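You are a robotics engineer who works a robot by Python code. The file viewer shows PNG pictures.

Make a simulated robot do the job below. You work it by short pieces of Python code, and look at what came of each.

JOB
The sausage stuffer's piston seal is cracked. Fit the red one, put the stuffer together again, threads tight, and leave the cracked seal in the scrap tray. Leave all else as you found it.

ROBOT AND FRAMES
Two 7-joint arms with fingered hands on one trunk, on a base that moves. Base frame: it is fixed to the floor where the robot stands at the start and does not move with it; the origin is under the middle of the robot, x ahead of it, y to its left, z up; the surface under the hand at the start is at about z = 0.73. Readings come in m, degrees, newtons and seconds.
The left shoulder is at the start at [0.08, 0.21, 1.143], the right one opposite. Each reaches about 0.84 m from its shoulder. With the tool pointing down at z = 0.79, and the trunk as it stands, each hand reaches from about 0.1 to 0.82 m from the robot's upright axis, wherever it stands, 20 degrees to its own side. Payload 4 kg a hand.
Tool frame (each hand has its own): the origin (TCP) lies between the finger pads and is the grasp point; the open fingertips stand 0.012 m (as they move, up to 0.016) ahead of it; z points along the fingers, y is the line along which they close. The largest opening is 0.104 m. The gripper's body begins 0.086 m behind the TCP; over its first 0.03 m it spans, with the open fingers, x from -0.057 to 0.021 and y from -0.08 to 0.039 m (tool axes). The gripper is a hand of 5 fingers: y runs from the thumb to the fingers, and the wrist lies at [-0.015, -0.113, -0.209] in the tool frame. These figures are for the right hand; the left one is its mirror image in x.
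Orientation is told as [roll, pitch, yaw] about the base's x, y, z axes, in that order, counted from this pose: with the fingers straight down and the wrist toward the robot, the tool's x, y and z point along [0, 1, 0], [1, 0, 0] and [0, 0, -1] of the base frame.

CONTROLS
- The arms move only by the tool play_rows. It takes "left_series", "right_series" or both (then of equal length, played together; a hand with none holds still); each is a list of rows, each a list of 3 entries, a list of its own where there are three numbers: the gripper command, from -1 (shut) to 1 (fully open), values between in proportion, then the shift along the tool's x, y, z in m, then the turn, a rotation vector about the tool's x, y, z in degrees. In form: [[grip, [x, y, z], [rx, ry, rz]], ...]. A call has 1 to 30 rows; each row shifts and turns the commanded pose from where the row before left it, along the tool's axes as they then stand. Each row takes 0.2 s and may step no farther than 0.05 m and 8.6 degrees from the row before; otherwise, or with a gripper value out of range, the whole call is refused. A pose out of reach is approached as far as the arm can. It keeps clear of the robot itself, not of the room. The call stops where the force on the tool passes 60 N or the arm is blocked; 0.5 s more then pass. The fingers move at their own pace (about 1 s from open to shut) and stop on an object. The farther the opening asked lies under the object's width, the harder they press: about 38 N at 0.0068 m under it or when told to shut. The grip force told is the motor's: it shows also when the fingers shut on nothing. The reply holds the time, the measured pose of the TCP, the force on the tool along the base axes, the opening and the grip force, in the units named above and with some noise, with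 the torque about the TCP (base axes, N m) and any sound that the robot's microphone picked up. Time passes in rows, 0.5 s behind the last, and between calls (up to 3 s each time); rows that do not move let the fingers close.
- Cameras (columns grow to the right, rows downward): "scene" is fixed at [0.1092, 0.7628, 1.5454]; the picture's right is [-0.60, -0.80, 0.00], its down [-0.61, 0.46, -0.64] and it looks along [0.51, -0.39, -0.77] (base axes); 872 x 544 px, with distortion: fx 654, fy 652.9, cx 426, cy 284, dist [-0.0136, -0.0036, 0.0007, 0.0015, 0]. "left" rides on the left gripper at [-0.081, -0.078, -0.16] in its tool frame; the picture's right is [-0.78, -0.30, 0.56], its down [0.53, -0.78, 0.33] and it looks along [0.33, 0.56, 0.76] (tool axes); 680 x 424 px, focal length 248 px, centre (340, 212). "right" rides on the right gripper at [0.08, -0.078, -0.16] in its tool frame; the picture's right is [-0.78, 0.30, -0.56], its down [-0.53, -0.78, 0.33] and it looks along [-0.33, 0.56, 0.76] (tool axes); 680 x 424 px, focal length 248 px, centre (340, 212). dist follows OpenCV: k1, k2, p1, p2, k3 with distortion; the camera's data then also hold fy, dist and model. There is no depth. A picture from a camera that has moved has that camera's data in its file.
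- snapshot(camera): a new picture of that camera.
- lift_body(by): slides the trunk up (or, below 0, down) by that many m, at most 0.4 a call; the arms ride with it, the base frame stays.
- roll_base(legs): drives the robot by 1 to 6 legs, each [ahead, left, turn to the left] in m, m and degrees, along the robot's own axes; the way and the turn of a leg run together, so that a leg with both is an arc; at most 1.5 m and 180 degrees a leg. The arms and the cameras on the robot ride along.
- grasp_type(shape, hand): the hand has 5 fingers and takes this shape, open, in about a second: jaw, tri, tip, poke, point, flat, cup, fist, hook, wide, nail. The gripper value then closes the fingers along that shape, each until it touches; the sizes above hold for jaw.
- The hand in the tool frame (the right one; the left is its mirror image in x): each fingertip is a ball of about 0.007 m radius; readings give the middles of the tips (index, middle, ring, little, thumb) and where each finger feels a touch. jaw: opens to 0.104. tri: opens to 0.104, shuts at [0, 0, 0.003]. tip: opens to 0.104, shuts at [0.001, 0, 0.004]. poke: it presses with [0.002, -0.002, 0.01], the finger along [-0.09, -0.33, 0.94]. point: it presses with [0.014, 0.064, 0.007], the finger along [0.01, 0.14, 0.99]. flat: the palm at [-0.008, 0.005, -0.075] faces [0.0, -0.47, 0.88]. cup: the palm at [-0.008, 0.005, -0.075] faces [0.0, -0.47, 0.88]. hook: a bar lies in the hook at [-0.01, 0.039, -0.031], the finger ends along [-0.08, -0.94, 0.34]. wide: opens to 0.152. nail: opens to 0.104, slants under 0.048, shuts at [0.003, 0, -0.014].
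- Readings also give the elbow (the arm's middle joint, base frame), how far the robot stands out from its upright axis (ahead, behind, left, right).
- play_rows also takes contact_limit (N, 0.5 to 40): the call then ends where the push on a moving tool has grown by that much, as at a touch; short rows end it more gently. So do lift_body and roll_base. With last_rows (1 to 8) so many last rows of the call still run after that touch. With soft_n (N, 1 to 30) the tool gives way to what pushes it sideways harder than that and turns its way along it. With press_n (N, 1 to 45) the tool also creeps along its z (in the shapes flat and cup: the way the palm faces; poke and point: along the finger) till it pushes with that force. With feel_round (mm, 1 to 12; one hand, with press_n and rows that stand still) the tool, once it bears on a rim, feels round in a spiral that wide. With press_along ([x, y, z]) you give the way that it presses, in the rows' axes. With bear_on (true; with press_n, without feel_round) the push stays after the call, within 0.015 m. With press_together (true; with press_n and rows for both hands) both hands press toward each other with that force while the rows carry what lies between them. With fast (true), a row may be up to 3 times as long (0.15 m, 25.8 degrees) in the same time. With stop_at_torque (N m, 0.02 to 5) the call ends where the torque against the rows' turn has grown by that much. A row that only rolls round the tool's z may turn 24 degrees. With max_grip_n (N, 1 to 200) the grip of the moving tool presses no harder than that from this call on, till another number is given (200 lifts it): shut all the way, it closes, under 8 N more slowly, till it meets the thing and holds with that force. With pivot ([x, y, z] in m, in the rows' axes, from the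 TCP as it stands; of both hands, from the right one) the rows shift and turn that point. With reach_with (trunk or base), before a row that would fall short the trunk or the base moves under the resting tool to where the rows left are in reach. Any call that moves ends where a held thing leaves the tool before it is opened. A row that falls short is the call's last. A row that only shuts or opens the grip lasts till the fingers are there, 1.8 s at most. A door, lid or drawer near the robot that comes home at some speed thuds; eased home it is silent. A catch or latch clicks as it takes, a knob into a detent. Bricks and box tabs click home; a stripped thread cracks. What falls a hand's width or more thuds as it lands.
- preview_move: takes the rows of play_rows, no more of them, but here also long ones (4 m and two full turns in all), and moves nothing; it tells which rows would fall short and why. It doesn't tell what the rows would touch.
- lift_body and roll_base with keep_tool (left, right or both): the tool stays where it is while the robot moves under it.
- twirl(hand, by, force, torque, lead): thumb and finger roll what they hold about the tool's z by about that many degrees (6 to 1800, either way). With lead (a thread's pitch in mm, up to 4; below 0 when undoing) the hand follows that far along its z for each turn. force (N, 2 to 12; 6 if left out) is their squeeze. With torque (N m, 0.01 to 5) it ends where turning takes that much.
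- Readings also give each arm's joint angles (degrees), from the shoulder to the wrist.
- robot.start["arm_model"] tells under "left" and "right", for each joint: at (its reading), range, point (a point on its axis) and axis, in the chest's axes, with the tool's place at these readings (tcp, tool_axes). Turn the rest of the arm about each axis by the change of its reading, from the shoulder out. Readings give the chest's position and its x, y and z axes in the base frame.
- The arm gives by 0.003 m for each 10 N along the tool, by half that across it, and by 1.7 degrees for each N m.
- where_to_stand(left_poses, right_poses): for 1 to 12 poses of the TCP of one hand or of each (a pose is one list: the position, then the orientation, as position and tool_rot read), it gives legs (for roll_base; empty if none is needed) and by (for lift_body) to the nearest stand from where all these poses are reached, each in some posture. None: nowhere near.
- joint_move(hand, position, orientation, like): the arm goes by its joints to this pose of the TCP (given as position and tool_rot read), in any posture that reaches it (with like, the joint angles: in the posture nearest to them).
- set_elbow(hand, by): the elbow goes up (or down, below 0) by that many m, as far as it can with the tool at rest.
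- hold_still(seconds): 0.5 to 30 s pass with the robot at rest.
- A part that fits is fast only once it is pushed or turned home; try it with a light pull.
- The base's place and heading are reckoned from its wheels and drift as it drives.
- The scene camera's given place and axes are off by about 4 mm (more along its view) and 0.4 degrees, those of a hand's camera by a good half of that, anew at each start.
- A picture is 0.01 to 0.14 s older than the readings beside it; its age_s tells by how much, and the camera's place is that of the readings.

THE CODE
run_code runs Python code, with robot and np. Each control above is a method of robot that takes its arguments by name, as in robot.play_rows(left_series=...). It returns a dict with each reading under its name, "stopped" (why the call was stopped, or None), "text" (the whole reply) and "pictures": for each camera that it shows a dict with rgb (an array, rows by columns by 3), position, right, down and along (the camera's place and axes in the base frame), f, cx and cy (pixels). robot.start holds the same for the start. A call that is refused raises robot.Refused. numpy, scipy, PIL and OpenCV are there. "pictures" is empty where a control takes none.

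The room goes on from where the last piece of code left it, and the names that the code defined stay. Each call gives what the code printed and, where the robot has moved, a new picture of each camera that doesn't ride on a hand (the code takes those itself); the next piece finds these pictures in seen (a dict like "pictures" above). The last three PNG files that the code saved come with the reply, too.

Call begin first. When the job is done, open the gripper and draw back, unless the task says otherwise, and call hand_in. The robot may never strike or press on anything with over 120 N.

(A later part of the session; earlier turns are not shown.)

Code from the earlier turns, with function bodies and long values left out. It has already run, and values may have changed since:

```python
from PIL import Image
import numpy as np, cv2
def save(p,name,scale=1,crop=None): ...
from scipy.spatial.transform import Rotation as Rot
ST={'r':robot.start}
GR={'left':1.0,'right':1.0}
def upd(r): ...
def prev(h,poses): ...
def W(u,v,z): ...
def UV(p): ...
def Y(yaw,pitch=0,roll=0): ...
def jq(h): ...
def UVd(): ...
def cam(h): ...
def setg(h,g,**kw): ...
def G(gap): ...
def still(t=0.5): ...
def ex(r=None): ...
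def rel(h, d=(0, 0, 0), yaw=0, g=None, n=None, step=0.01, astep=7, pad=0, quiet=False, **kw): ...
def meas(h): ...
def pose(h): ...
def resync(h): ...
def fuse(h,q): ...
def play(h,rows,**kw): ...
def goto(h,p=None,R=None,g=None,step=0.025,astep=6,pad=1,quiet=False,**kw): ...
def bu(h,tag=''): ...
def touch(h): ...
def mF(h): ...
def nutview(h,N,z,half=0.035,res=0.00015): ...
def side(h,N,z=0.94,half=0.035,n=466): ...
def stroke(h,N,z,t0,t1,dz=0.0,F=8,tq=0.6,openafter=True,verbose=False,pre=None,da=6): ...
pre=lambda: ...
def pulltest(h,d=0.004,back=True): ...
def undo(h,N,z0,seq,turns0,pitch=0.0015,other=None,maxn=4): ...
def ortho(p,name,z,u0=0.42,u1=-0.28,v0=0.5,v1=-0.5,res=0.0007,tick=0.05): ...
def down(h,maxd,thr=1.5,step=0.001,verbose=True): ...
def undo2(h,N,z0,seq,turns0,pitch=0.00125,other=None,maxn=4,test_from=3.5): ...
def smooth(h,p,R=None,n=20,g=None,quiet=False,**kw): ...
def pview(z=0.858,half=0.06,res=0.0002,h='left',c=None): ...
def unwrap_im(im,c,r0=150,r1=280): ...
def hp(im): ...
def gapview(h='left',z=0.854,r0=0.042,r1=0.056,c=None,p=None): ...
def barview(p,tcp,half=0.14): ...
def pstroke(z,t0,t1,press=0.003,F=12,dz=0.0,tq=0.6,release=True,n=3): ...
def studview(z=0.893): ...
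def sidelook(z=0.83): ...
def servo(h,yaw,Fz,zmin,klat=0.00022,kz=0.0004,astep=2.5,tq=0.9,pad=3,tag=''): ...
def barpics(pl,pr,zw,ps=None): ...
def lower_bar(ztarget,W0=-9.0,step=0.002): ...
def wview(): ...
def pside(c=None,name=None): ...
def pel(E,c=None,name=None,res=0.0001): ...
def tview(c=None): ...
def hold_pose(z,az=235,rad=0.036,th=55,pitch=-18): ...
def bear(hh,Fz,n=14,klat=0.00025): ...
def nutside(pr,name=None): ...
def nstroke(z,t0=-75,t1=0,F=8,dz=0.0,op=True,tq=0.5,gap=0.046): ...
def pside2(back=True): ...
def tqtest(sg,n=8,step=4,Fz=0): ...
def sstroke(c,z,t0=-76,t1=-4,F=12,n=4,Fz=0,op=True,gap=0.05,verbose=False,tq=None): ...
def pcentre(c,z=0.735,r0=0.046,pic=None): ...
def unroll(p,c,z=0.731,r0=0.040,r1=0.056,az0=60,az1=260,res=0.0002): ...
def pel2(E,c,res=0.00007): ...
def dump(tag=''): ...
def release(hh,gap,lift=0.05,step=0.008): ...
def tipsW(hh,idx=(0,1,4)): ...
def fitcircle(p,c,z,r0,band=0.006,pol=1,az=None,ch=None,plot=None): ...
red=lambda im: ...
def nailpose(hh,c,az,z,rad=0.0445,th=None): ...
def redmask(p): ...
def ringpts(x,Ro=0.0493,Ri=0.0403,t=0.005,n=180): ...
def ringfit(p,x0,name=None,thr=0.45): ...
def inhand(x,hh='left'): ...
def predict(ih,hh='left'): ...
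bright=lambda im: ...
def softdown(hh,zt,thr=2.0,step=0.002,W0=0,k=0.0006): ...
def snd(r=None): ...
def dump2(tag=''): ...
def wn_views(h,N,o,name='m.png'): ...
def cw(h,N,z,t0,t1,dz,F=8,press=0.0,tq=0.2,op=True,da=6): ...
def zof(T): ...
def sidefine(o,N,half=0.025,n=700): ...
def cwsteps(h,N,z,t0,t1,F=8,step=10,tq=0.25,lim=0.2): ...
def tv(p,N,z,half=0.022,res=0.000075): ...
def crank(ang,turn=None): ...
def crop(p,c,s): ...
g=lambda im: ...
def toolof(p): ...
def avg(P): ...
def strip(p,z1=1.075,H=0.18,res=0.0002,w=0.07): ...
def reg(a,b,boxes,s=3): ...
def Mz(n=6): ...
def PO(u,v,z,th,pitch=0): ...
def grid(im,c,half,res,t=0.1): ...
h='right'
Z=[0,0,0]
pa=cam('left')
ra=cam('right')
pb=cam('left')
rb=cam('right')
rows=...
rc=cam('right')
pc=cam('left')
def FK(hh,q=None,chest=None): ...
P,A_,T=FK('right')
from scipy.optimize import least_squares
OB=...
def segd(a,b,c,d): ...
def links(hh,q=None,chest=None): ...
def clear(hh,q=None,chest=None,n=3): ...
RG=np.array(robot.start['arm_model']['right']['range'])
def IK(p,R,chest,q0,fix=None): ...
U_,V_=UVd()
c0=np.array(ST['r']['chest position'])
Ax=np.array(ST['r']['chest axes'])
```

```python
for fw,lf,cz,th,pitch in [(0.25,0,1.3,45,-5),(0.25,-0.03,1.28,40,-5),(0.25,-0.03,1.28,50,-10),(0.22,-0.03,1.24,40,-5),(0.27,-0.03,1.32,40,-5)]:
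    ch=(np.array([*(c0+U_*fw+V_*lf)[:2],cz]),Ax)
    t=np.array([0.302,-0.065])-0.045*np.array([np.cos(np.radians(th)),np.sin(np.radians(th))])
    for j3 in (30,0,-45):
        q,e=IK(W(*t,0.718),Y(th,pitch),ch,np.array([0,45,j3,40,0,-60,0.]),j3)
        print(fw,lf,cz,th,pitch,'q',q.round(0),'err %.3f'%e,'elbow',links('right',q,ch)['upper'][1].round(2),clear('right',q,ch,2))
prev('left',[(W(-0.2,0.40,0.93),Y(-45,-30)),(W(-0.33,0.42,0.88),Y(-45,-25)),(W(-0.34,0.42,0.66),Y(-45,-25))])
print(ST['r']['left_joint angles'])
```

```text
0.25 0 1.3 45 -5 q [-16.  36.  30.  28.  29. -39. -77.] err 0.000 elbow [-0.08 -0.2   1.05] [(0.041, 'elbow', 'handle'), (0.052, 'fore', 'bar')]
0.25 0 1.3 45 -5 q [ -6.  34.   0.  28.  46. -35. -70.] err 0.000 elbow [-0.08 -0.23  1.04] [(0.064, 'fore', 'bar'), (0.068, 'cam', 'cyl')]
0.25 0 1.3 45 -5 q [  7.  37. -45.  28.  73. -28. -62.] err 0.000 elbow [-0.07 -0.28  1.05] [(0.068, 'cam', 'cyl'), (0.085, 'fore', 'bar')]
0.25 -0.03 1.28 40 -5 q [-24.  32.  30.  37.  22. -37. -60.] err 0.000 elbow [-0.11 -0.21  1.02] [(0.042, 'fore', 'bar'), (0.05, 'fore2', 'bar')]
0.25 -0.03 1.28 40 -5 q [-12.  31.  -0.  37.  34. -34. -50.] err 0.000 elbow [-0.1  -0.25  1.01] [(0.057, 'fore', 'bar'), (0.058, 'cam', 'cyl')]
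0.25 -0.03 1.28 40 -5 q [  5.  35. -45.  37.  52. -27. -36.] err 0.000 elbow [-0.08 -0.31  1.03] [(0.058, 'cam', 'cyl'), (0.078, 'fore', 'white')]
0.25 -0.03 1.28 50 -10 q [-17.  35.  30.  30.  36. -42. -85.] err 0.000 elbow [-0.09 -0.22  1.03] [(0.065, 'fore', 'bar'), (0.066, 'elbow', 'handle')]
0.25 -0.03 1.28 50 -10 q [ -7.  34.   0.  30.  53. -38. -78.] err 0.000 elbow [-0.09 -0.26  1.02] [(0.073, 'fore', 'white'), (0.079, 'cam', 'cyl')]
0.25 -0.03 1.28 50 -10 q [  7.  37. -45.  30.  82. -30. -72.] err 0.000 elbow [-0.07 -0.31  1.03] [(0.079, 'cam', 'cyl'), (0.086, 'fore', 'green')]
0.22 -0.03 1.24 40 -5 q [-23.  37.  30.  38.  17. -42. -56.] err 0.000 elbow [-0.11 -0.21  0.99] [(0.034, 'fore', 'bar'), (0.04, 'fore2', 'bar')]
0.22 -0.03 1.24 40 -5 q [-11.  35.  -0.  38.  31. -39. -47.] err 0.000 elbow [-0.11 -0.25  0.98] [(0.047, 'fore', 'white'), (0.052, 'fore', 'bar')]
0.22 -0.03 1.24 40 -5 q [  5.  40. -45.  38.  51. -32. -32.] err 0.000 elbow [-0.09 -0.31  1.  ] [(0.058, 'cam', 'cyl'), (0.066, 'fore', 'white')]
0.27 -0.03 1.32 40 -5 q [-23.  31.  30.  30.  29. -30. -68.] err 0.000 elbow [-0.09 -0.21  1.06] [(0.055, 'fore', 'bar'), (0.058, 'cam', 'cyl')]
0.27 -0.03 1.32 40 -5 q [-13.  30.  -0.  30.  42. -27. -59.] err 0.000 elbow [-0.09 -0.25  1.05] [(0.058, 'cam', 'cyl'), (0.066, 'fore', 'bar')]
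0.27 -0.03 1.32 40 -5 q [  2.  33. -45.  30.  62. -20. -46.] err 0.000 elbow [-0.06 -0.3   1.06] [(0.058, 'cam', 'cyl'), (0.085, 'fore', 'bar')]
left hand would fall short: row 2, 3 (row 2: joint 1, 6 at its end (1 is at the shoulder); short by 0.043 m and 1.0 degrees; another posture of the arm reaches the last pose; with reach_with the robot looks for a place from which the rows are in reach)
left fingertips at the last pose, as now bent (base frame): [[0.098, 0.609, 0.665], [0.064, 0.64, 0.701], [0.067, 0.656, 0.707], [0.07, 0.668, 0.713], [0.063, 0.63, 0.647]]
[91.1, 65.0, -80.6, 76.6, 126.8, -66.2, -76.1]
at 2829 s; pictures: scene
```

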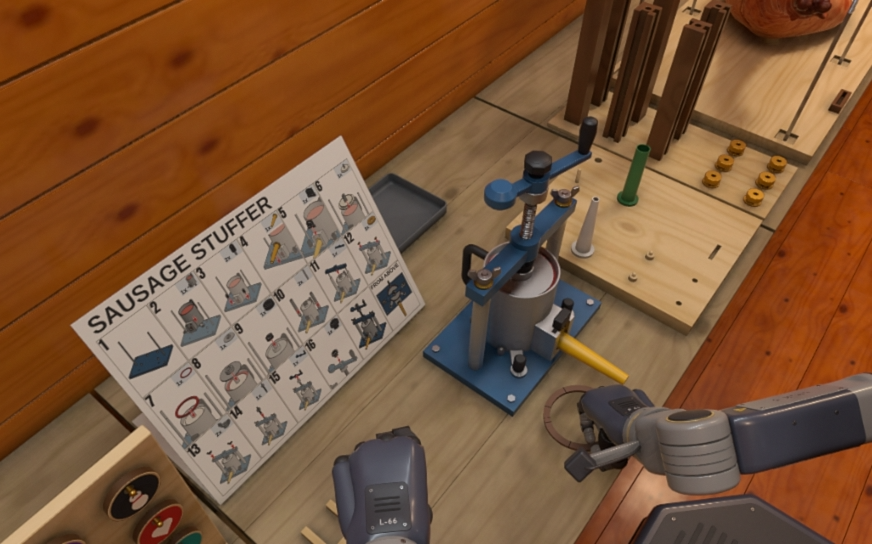

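```python
for th,pt_,v_ in [(-75,-35,0.30),(-60,-30,0.25),(-90,-35,0.3),(-60,-10,0.3)]:
    print(th,pt_,v_)
    prev('left',[(W(-0.22,0.34,0.95),Y(-70,-30)),(W(-0.34,0.32,0.88),Y(-90,-35)),(W(-0.36,0.32,0.70),Y(-90,-35)),(W(-0.35,v_,0.53),Y(th,pt_))])
```

```text
-75 -35 0.3
left hand would fall short: row 4 (row 4: joint 4 at its end (1 is at the shoulder); short by 0.074 m and 7.0 degrees; the last pose is in reach with the trunk moved by -0.15 m; with reach_with the robot looks for a place from which the rows are in reach)
left fingertips at the last pose, as now bent (base frame): [[0.109, 0.483, 0.539], [0.093, 0.532, 0.566], [0.103, 0.546, 0.571], [0.111, 0.555, 0.576], [0.091, 0.516, 0.514]]
-60 -30 0.25
every row is in reach
left fingertips at the last pose, as now bent (base frame): [[0.126, 0.438, 0.537], [0.099, 0.478, 0.568], [0.106, 0.494, 0.574], [0.111, 0.505, 0.579], [0.099, 0.466, 0.515]]
-90 -35 0.3
left hand would fall short: row 4 (row 4: joint 4 at its end (1 is at the shoulder); short by 0.084 m and 0.0 degrees; the last pose is in reach with the trunk moved by -0.15 m; with reach_with the robot looks for a place from which the rows are in reach)
left fingertips at the last pose, as now bent (base frame): [[0.104, 0.481, 0.539], [0.101, 0.533, 0.566], [0.115, 0.543, 0.571], [0.124, 0.551, 0.576], [0.095, 0.518, 0.514]]
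-60 -10 0.3
every row is in reach
left fingertips at the last pose, as now bent (base frame): [[0.115, 0.485, 0.53], [0.097, 0.516, 0.575], [0.106, 0.53, 0.583], [0.112, 0.539, 0.589], [0.084, 0.517, 0.523]]
at 2829 s; pictures: scene
```

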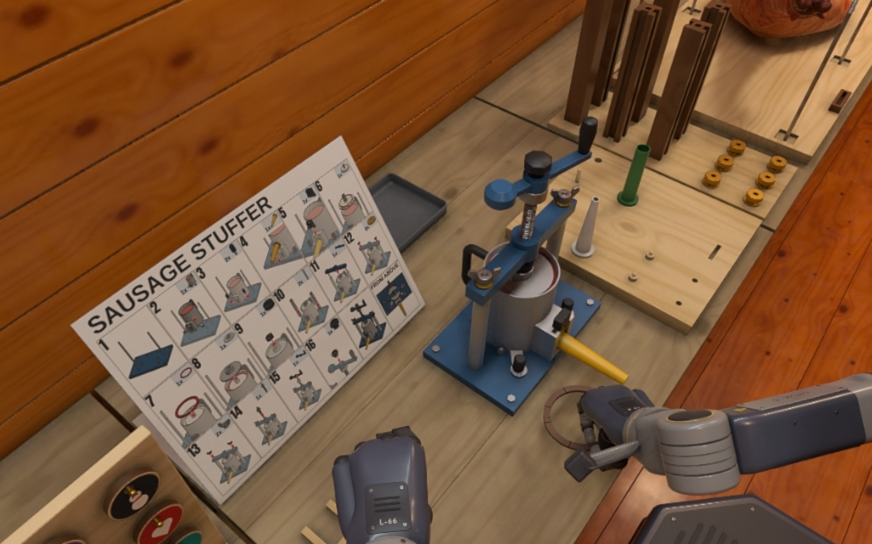

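```python
WP=[(W(-0.22,0.38,0.95),Y(-70,-30)),(W(-0.35,0.37,0.88),Y(-90,-35)),(W(-0.37,0.34,0.70),Y(-85,-30)),(W(-0.36,0.3,0.55),Y(-60,-12))]
r=prev('left',WP)
if 'every row' in r['text']:
    for p,R in WP:
        r=goto('left',p,R,step=0.012,astep=5,quiet=True)
        if r['stopped']: break
    still(0.5);pl=cam('left');save(pl,'/tmp/a.png',1.8);Image.fromarray(g(g(pl['rgb']))).resize((1224,763)).save('/tmp/a.png')
    print(UV(pl['position']));dump2()
```

```text
every row is in reach
left fingertips at the last pose, as now bent (base frame): [[0.105, 0.483, 0.55], [0.087, 0.515, 0.595], [0.095, 0.529, 0.602], [0.101, 0.538, 0.609], [0.075, 0.514, 0.542]]
[-0.4855  0.3559  0.6911]
 th -38.0 [-0.2037  0.1176  0.7602] F [ 0.31 -0.45 -0.05] M [-0.04, 0.0, 0.0] gap 0.0028 gf 4.5 tips [[4, 6, -14], [3, -12, -15]] touch [[1, 1, -8], [1, -7, -7]]
at 2843 s; pictures: scene, a.png
```

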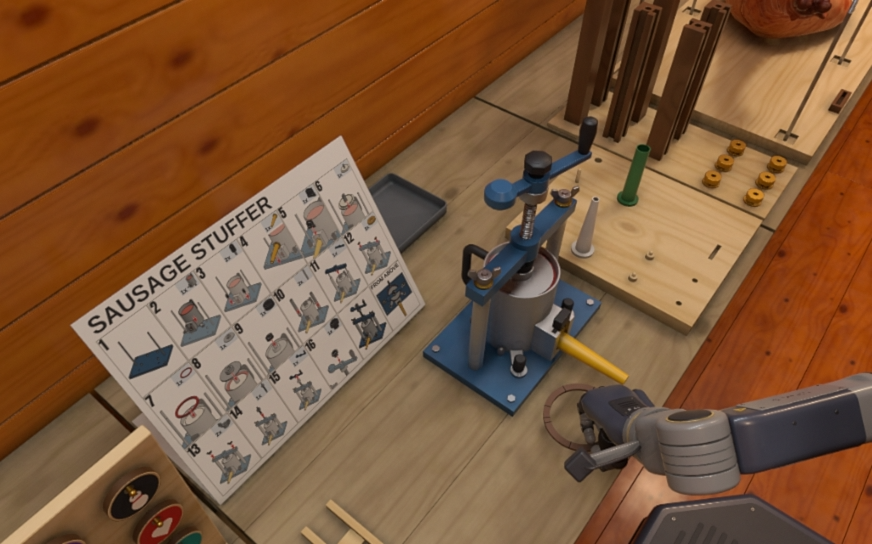

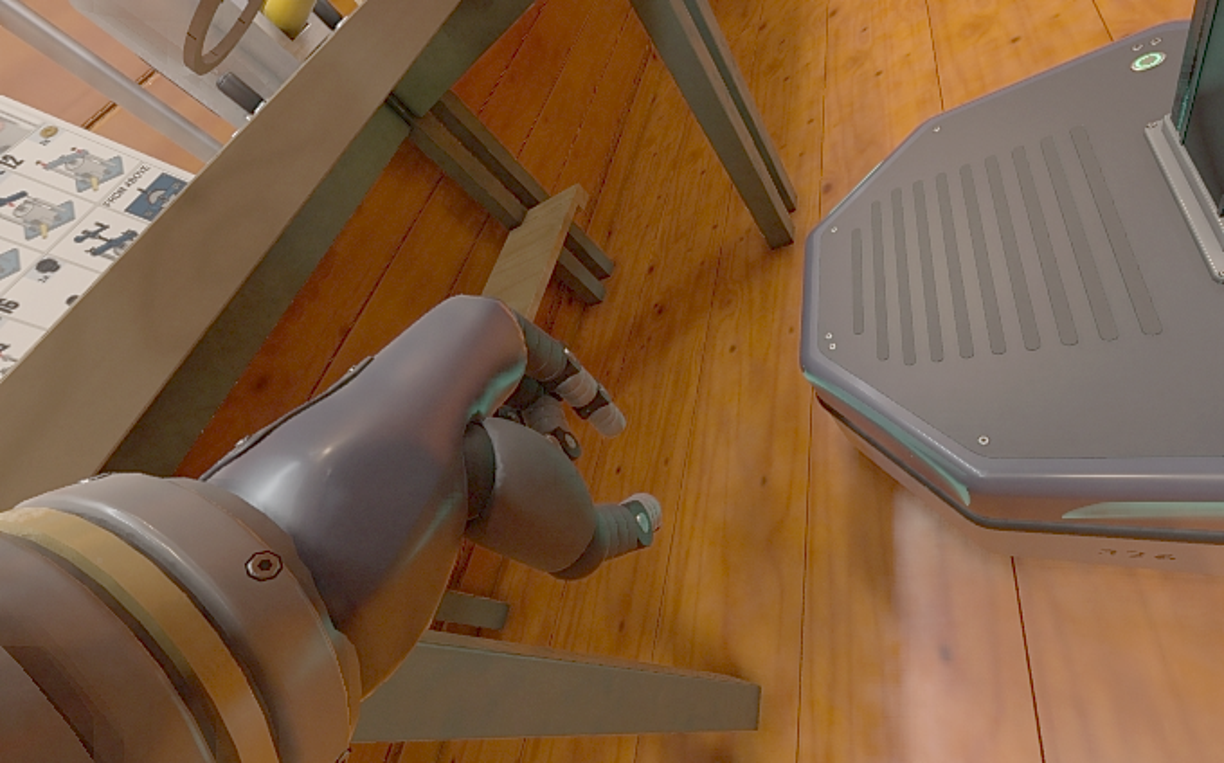

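```python
def ray(p,x,y):
    d=np.array(p['along'])+(x-p['cx'])/p['f']*np.array(p['right'])+(y-p['cy'])/p['f']*np.array(p['down']);return np.array(p['position']),d
def atz(p,x,y,z):
    o,d=ray(p,x,y);return UV(o+d*(z-o[2])/d[2]).round(3)
for nm,(x,y) in {'FR leg':(772,248),'FR leg b':(793,242),'BR leg':(588,305),'FL leg':(760,686),'FL leg b':(758,730),'BL leg':(505,615)}.items(): print(nm,atz(pl,x/1.8,y/1.8,0))
for z in (0.1,0.15,0.2,0.25): print('shelf',z,atz(pl,580/1.8,185/1.8,z),atz(pl,535/1.8,312/1.8,z))
for z in (0.2,0.25): print('base',z,atz(pl,805/1.8,245/1.8,z),atz(pl,802/1.8,370/1.8,z),atz(pl,928/1.8,120/1.8,z),atz(pl,972/1.8,495/1.8,z))
rd=cam('right')
Image.fromarray(np.hstack([crop(p,(270,140,440,290),3) for p in (rb,rc,rd)])).save('/tmp/a.png')
```

```text
FR leg [-0.16  -0.411  0.   ]
FR leg b [-0.205 -0.409 -0.   ]
BR leg [ 0.396 -0.411  0.   ]
FL leg [-0.208  0.4    0.   ]
FL leg b [-0.21   0.447  0.   ]
BL leg [0.337 0.422 0.   ]
shelf 0.1 [ 0.523 -0.905  0.1  ] [ 0.495 -0.339  0.1  ]
shelf 0.15 [ 0.438 -0.798  0.15 ] [ 0.412 -0.28   0.15 ]
shelf 0.2 [ 0.353 -0.692  0.2  ] [ 0.329 -0.221  0.2  ]
shelf 0.25 [ 0.267 -0.585  0.25 ] [ 0.247 -0.162  0.25 ]
base 0.2 [-0.304 -0.174  0.2  ] [-0.31   0.042  0.2  ] [-0.464 -0.347  0.2  ] [-0.463  0.194  0.2  ]
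base 0.25 [-0.323 -0.12   0.25 ] [-0.328  0.074  0.25 ] [-0.466 -0.275  0.25 ] [-0.465  0.211  0.25 ]
at 2843 s; pictures: a.png
```

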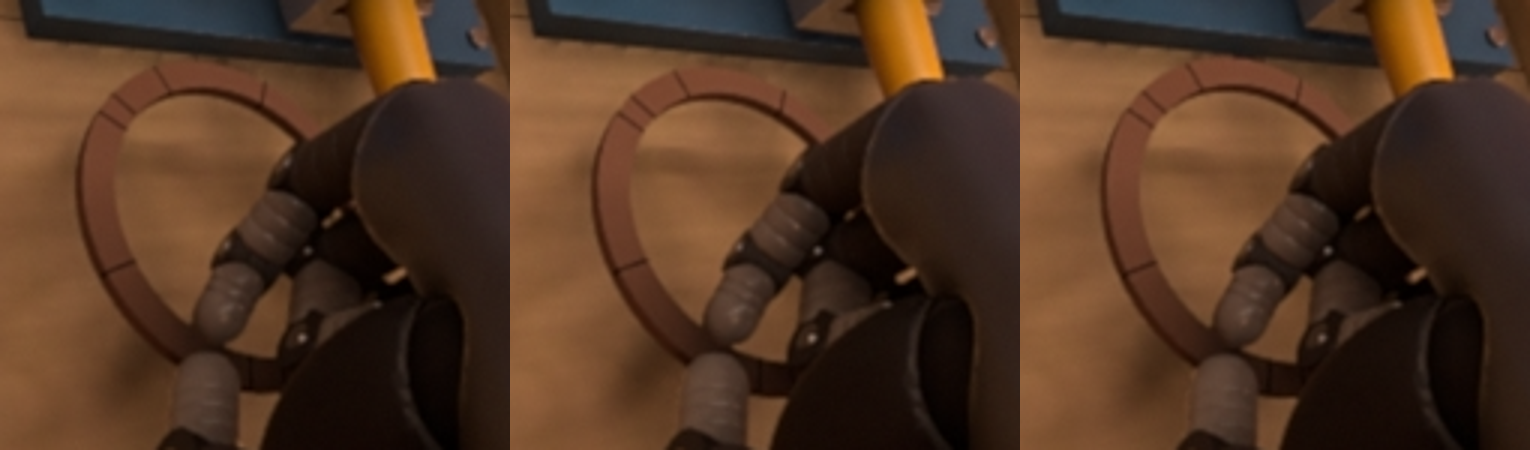

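```python
RS=[rd]
for p,R in WP[-2::-1]:
    r=goto('left',p,R,step=0.014,astep=6,quiet=True)
    if r['stopped']: break
dump2();RS.append(cam('right'))
for i in range(3):
    still(10);dump2();RS.append(cam('right'))
Image.fromarray(np.vstack([np.hstack([crop(p,(280,140,400,290),3) for p in RS[1:]])])).save('/tmp/a.png')
pl=cam('left');save(pl,'/tmp/b.png',1.5)
```

```text
th -38.0 [-0.2036  0.1178  0.7605] F  M [0.05, 0.01, 0.02] gap 0.0016 gf 5.2 tips [[4, 5, -12], [3, -12, -15]] touch [[2, 1, -7], [1, -7, -8]]  
 th -38.0 [-0.2036  0.1178  0.7605] F [ 0.06 -0.01 -0.13] M [0.02, 0.05, 0.01] gap 0.0022 gf 4.8 tips [[4, 7, -13], [3, -12, -15]] touch [[0, 2, -8], [1, -8, -7]]  
 th -38.0 [-0.2036  0.1178  0.7605] F [ 0.01  0.02 -0.2 ] M [0.0, -0.01, 0.0] gap 0.0034 gf 5.0 tips [[4, 7, -13], [2, -11, -16]] touch [[1, 2, -8], [2, -7, -8]]  
 th -38.0 [-0.2036  0.1178  0.7605] F [-0.03 -0.04 -0.19] M [-0.01, 0.01, 0.01] gap 0.0027 gf 5.1 tips [[4, 6, -14], [3, -12, -15]] touch [[2, 1, -8], [1, -7, -8]]
at 2883 s; pictures: scene, a.png, b.png
```

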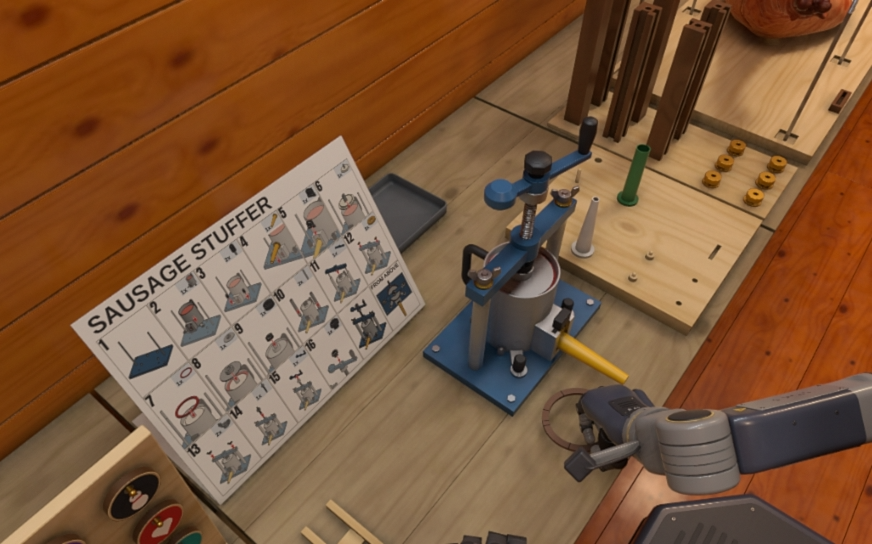

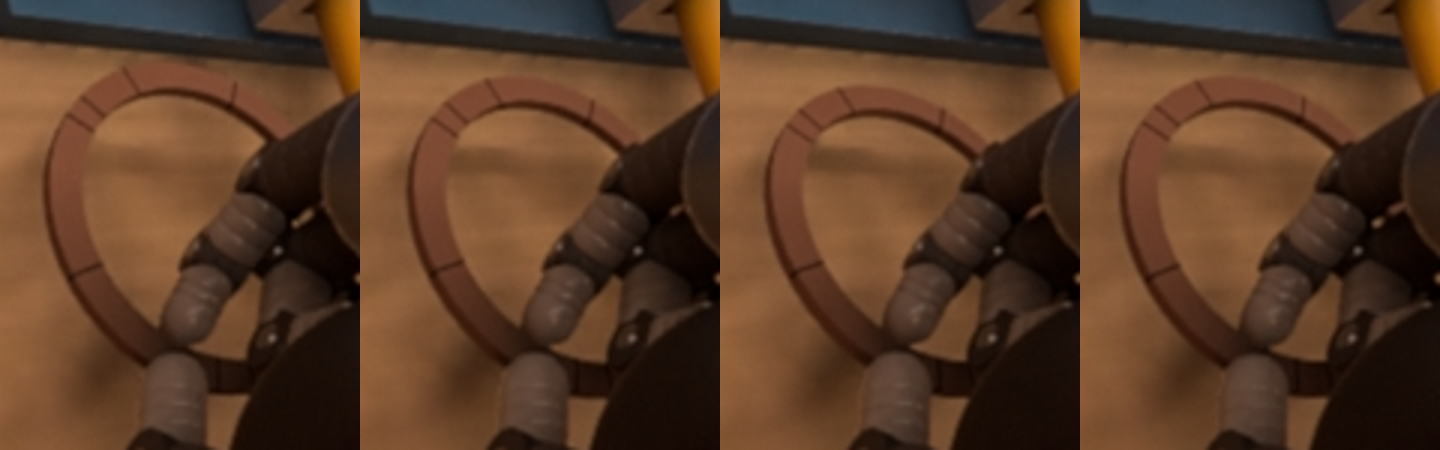

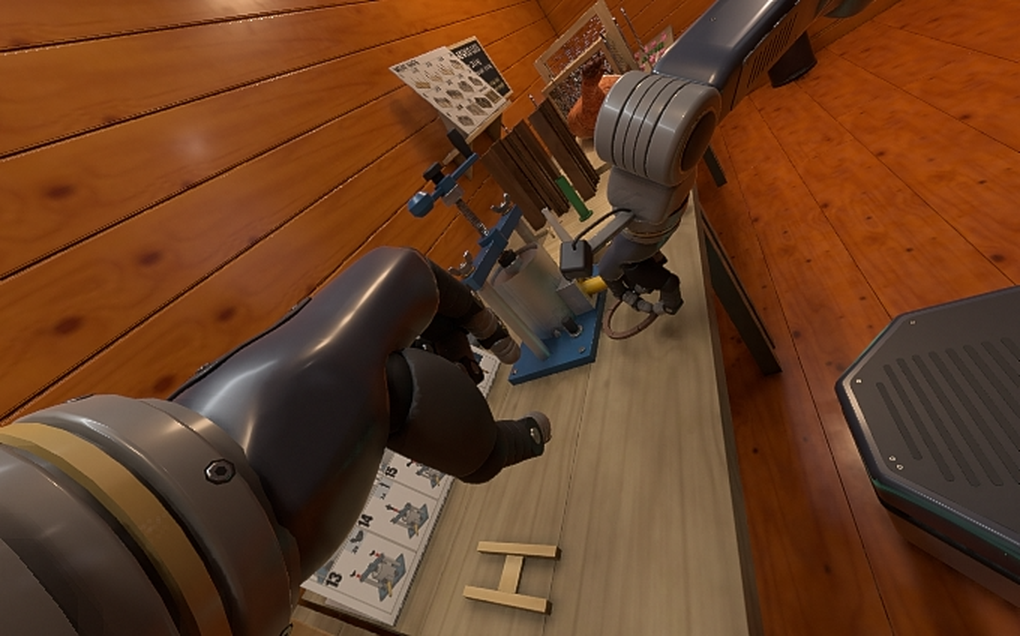

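```python
h='right'
r=prev(h,[(W(-0.2036,0.118,0.7165),Y(-38)),(W(-0.225,0.09,0.7165),Y(-10)),(W(-0.271,0.075,0.7150),Y(-5)),(W(-0.271,0.075,0.80),Y(0))])
goto(h,W(-0.2036,0.118,0.7165),Y(-38),step=0.004,quiet=True);dump2()
smooth(h,W(-0.225,0.09,0.7160),Y(-5),n=20,quiet=True);dump2()
pr=cam('right');pl=cam('left')
Image.fromarray(np.hstack([tv(p,(-0.2,0.08),0.725,half=0.09,res=0.0003) for p in (pl,pr)])).save('/tmp/a.png')
print(ST['r']['right_joint angles'])
```

```text
every row is in reach
right fingertips at the last pose, as now bent (base frame): [[0.233, 0.307, 0.813], [0.227, 0.293, 0.857], [0.229, 0.276, 0.864], [0.231, 0.264, 0.87], [0.216, 0.301, 0.815]]
 th -38.0 [-0.2027  0.117   0.7154] F  M [0.0, 0.0, 0.0] gap 0.0021 gf 5.4 tips [[4, 6, -14], [3, -12, -15]] touch [[4, 1, -8], [2, -8, -8]]  
 th -5.2 [-0.2258  0.0904  0.7165] F  M [-0.03, -0.03, 0.01] gap 0.0021 gf 5.0 tips [[4, 6, -14], [3, -12, -15]] touch [[3, 1, -8], [2, -7, -8]]  
[-92.2, 18.7, 34.7, 76.9, -44.5, -76.5, 67.5]
at 2889 s; pictures: scene, a.png
```

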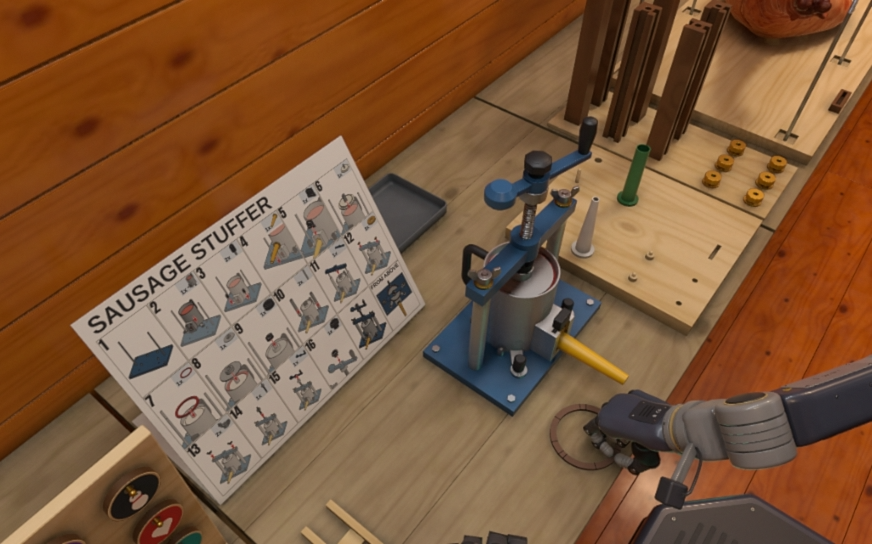

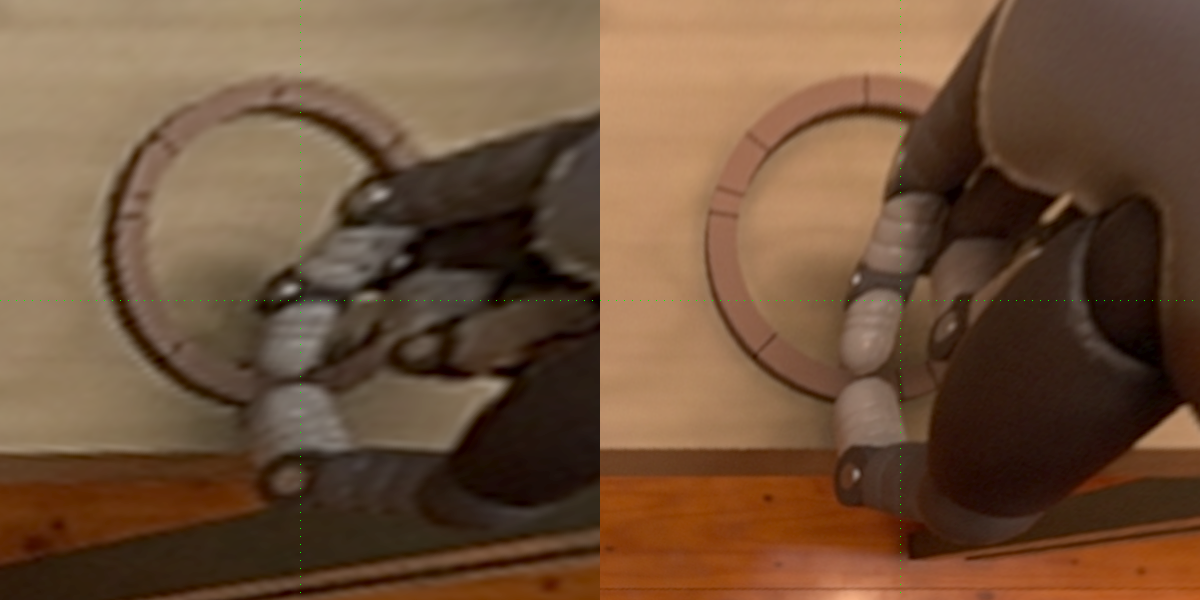

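```python
smooth(h,W(-0.269,0.085,0.7145),Y(-4),n=16,quiet=True);dump2()
goto(h,W(-0.269,0.085,0.7128),Y(-4),step=0.001,pad=2,quiet=True);dump2()
pr=cam('right');pl=cam('left')
Image.fromarray(np.hstack([tv(p,(-0.225,0.083),0.7225,half=0.075,res=0.00025) for p in (pl,pr)])).save('/tmp/a.png')
fitcircle(pr,(-0.224,0.083),0.725,0.0495,band=0.004,pol=-1,az=np.arange(-10,112,3))
```

```text
th -4.3 [-0.269   0.0837  0.7152] F  M [-0.04, -0.03, 0.0] gap 0.0021 gf 5.3 tips [[4, 6, -14], [3, -12, -15]] touch [[3, 2, -8], [3, -7, -7]]  
 th -3.8 [-0.2691  0.0843  0.7127] F [-0.18  0.21 -0.13] M [0.0, -0.03, -0.01] gap 0.002 gf 4.9 tips [[3, 6, -13], [3, -12, -15]] touch [[2, 2, -8], [1, -7, -7]]  
circle [-0.2268  0.0826] R 0.0517 n 18 / 41
at 2894 s; pictures: scene, a.png
```

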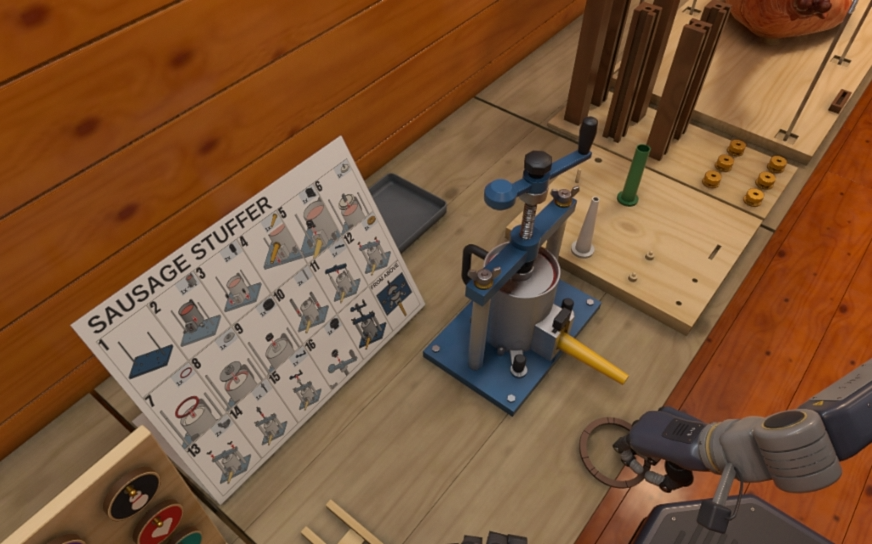

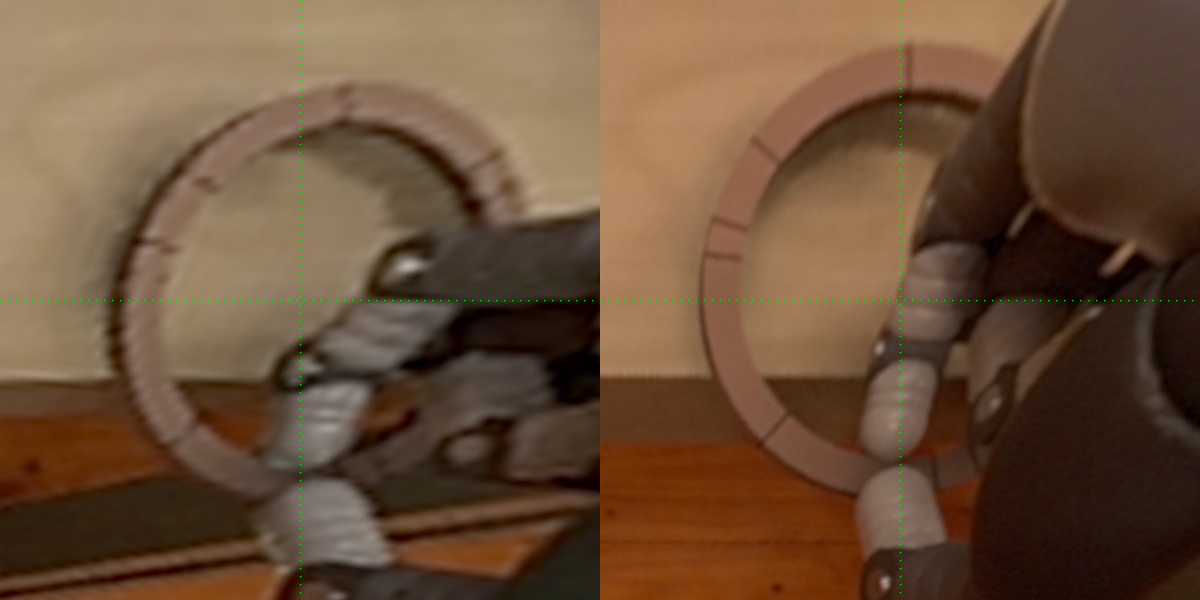

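```python
ims=[]
for z in (0.7150,0.7170):
    goto(h,W(-0.269,0.085,z),Y(-4),step=0.001,pad=2,quiet=True);dump2()
    pr=cam('right');ims.append(tv(pr,(-0.225,0.083),0.725,half=0.075,res=0.00025))
Image.fromarray(np.hstack(ims)).save('/tmp/a.png')
fitcircle(pr,(-0.224,0.083),0.725,0.0495,band=0.004,pol=-1,az=np.arange(-10,112,3))
```

```text
th -3.9 [-0.2687  0.0845  0.7147] F [-0.14 -0.35  0.07] M [-0.05, -0.01, -0.02] gap 0.0023 gf 4.9 tips [[3, 6, -13], [3, -12, -15]] touch [[2, 2, -8], [1, -8, -9]]  
 th -3.9 [-0.2685  0.0852  0.7159] F [ 0.01 -0.34 -0.24] M [0.02, 0.01, 0.0] gap 0.0023 gf 4.8 tips [[3, 6, -13], [3, -12, -15]] touch [[1, 1, -8], [1, -7, -8]]  
circle [-0.2249  0.0842] R 0.0512 n 40 / 41
at 2896 s; pictures: scene, a.png
```

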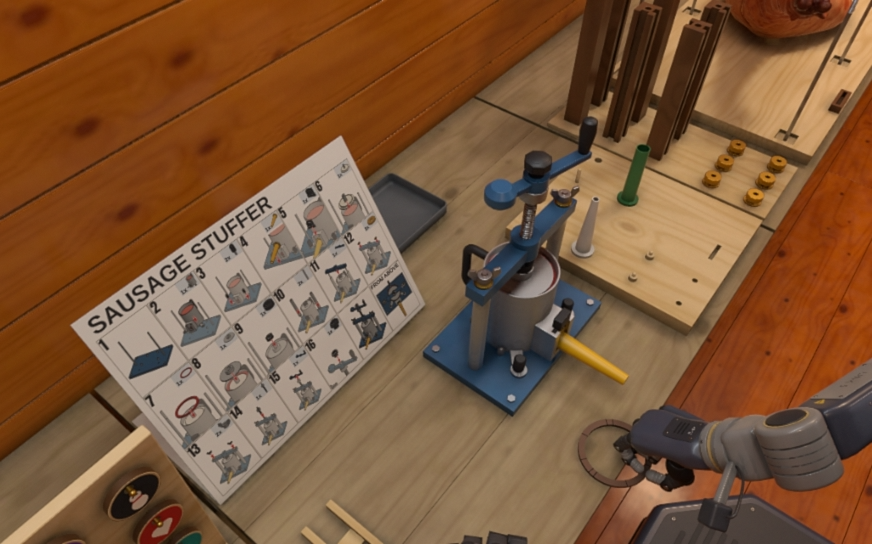

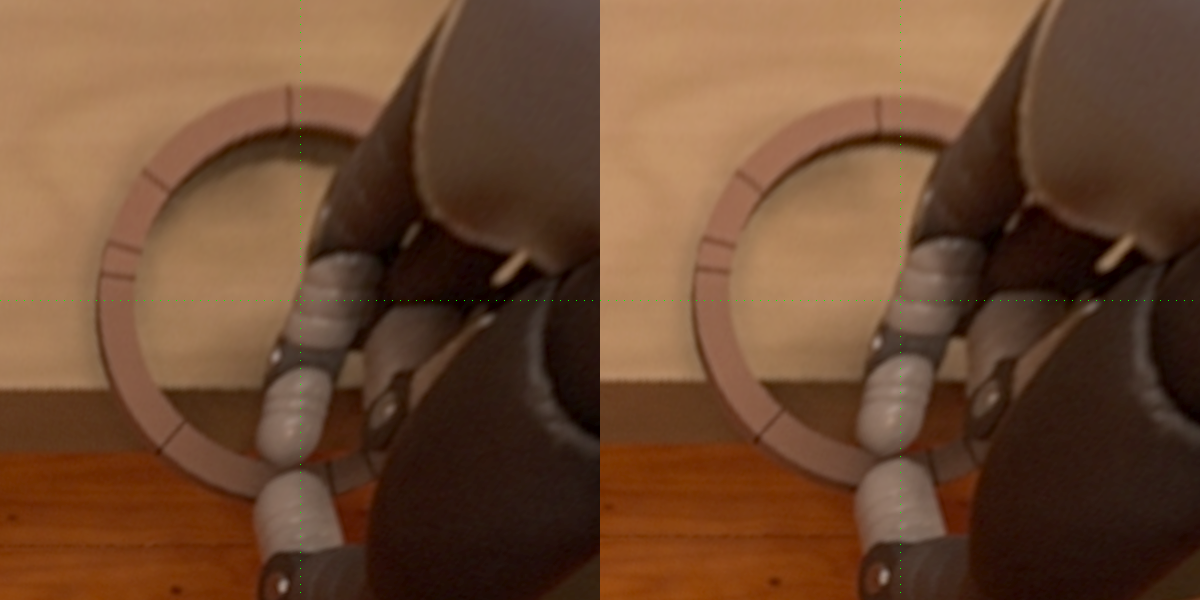

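```python
rel(h,(0,0,0.0006),n=1,pad=1,quiet=True)
r=release(h,0.015,lift=0.06,step=0.005);print(r['stopped'],snd())
pr=cam('right');pl=cam('left')
Image.fromarray(np.hstack([tv(p,(-0.225,0.083),0.725,half=0.075,res=0.00025) for p in (pl,pr)])).save('/tmp/a.png')
for p in (pl,pr): fitcircle(p,(-0.224,0.084),0.725,0.0495,band=0.004,pol=-1,az=np.arange(-60,105,3))
upd(robot.grasp_type(shape='tri',hand='right'));GR['right']=1;resync('right')
setg(h,G(0.022),max_grip_n=15);still(0.5);bu(h);print(ST['r']['right_fingertips'])
```

```text
None 
circle [-0.2291  0.0844] R 0.0526 n 41 / 55
circle [-0.2261  0.0841] R 0.0503 n 42 / 55
 r uvz [-0.269   0.0851  0.777 ] d [0.  0.1 0.2] rp [-0.1 -0.2] th -3.9 F [0.4 0.2 0.5] M [-0.01  0.    0.  ] gap 0.0228 gf 0.0 
[[0.0082, 0.0175, 0.0043], [-0.0086, 0.0184, 0.0033], [-0.0251, -0.0071, -0.0563], [-0.0355, -0.0084, -0.0612], [-0.0005, -0.019, 0.0039]]
at 2905 s; pictures: scene, a.png
```

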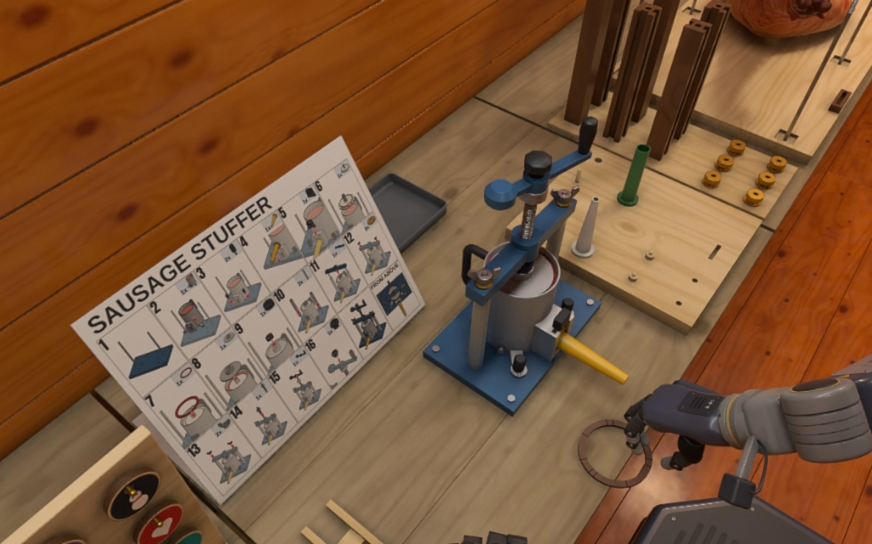

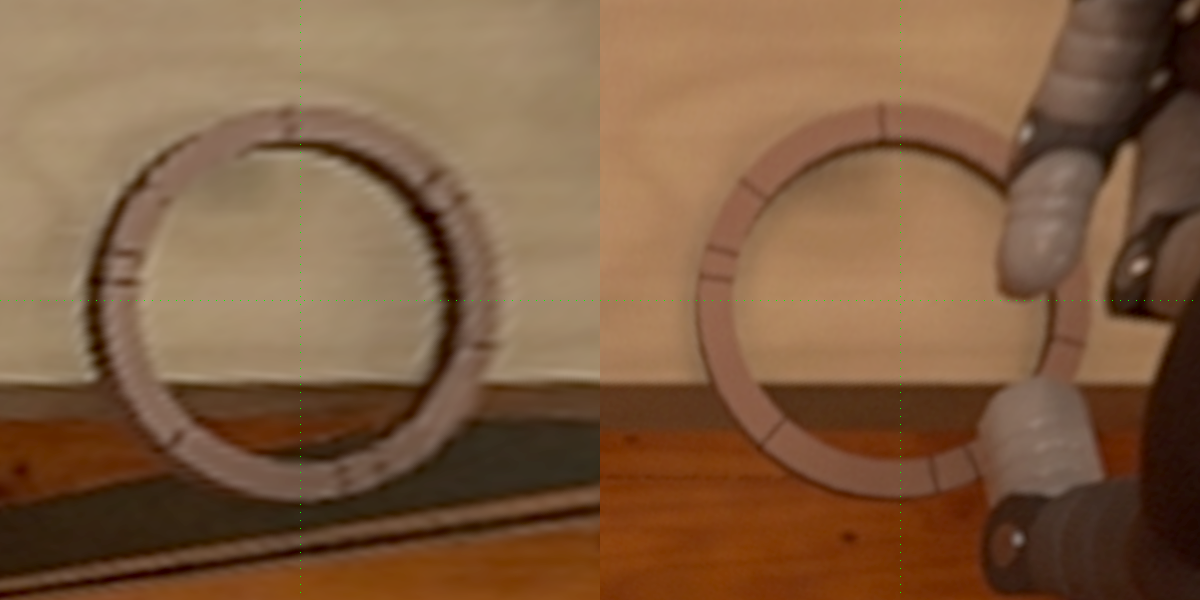

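```python
setg(h,G(0.0172));
goto(h,W(-0.2705,0.0848,0.76),Y(0),step=0.005,quiet=True)
goto(h,W(-0.2705,0.0848,0.7385),Y(0),step=0.004,pad=3,quiet=True);dump2()
print([UV(t).round(4) for t in tipsW(h,[0,1,4])])
pr=cam('right');pl=cam('left')
Image.fromarray(np.hstack([tv(p,(-0.26,0.083),0.725,half=0.05,res=0.00016) for p in (pl,pr)])).save('/tmp/a.png')
```

```text
th -0.2 [-0.2695  0.0844  0.7381] F [-0.15  0.12 -0.11] M [-0.01, 0.0, 0.01] gap 0.0176 gf 0.0 tips [[9, 16, 3], [0, -16, 4]] touch [None, None]  
[array([-0.2539,  0.0932,  0.7352]), array([-0.2536,  0.0755,  0.7337]), array([-0.2854,  0.0842,  0.7346])]
at 2909 s; pictures: scene, a.png
```

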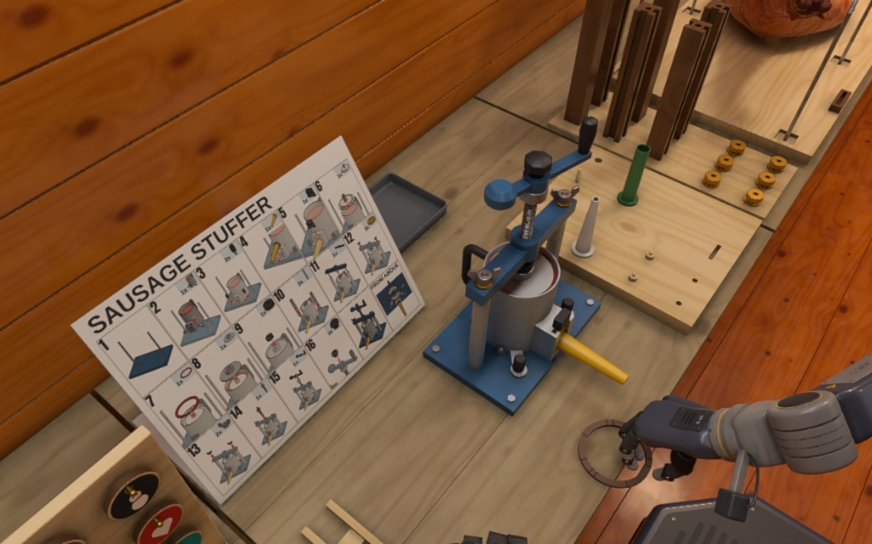

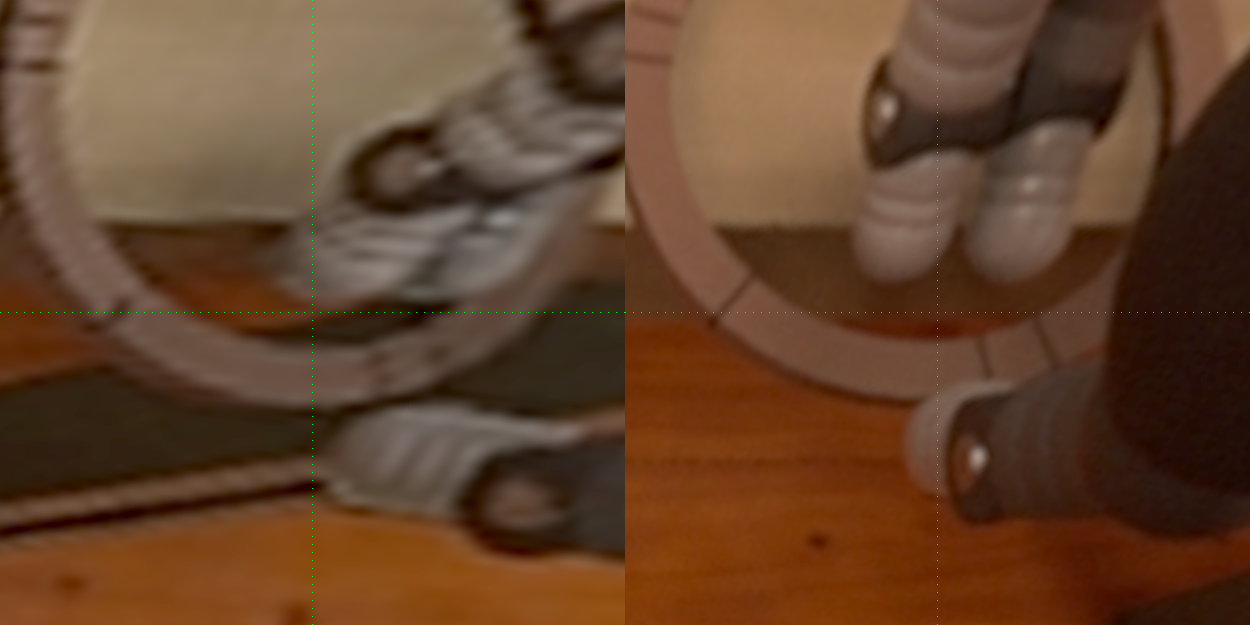

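```python
setg(h,G(0.0208));rel(h,(-0.0018,0,0),n=1,pad=3,quiet=True);dump2()
ims=[]
for z in (0.733,0.728,0.7235):
    p=pose(h)[0].copy();p[2]=z
    r=goto(h,p,None,step=0.0015,pad=2,contact_limit=1.5,quiet=True);dump2()
    ims.append(tv(cam('right'),(-0.235,0.083),0.725,half=0.07,res=0.0003))
    if r['stopped'] or touch(h): break
Image.fromarray(np.hstack(ims)).save('/tmp/a.png')
```

```text
th -0.2 [-0.2718  0.0841  0.7381] F [ 0.08 -0.04 -0.01] M [0.02, -0.02, -0.03] gap 0.0194 gf 0.0 tips [[10, 17, 4], [0, -18, 3]] touch [None, None]  
 th -0.2 [-0.2724  0.0855  0.7335] F [ 0.22  0.21 -0.21] M [0.0, 0.02, -0.03] gap 0.0194 gf 0.1 tips [[10, 17, 4], [0, -18, 3]] touch [None, None]  
 th -0.2 [-0.2721  0.085   0.7283] F [-0.27 -0.06 -0.33] M [-0.03, -0.02, -0.01] gap 0.0194 gf 0.0 tips [[10, 17, 4], [0, -18, 3]] touch [None, None]  
 r uvz [-0.2722  0.0853  0.7247] d [0. 0. 0.] rp [0.2 0.1] th -0.2 F [-0.9 -0.2  0. ] M [-0.02  0.05 -0.01] gap 0.0194 gf 0.1 STOP stopped in row 5 (right hand): the force on the tool changed by as much as was asked; the commanded pose now lies on the row's line, as far along as the tool got
  > stopped in row 5 (right hand): the force on the tool changed by as much as was asked; the commanded pose now lies on the row's line, as far along as the tool got
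 th -0.2 [-0.2722  0.0853  0.7247] F  M [-0.03, 0.04, -0.01] gap 0.0194 gf 0.1 tips [[10, 17, 4], [0, -18, 3]] touch [None, None]  stopped in row 5 (right hand): the force on the tool changed by as much as was asked; the commanded pose now lies on the row's line, as far along as the tool got
at 2915 s; pictures: scene, a.png
```

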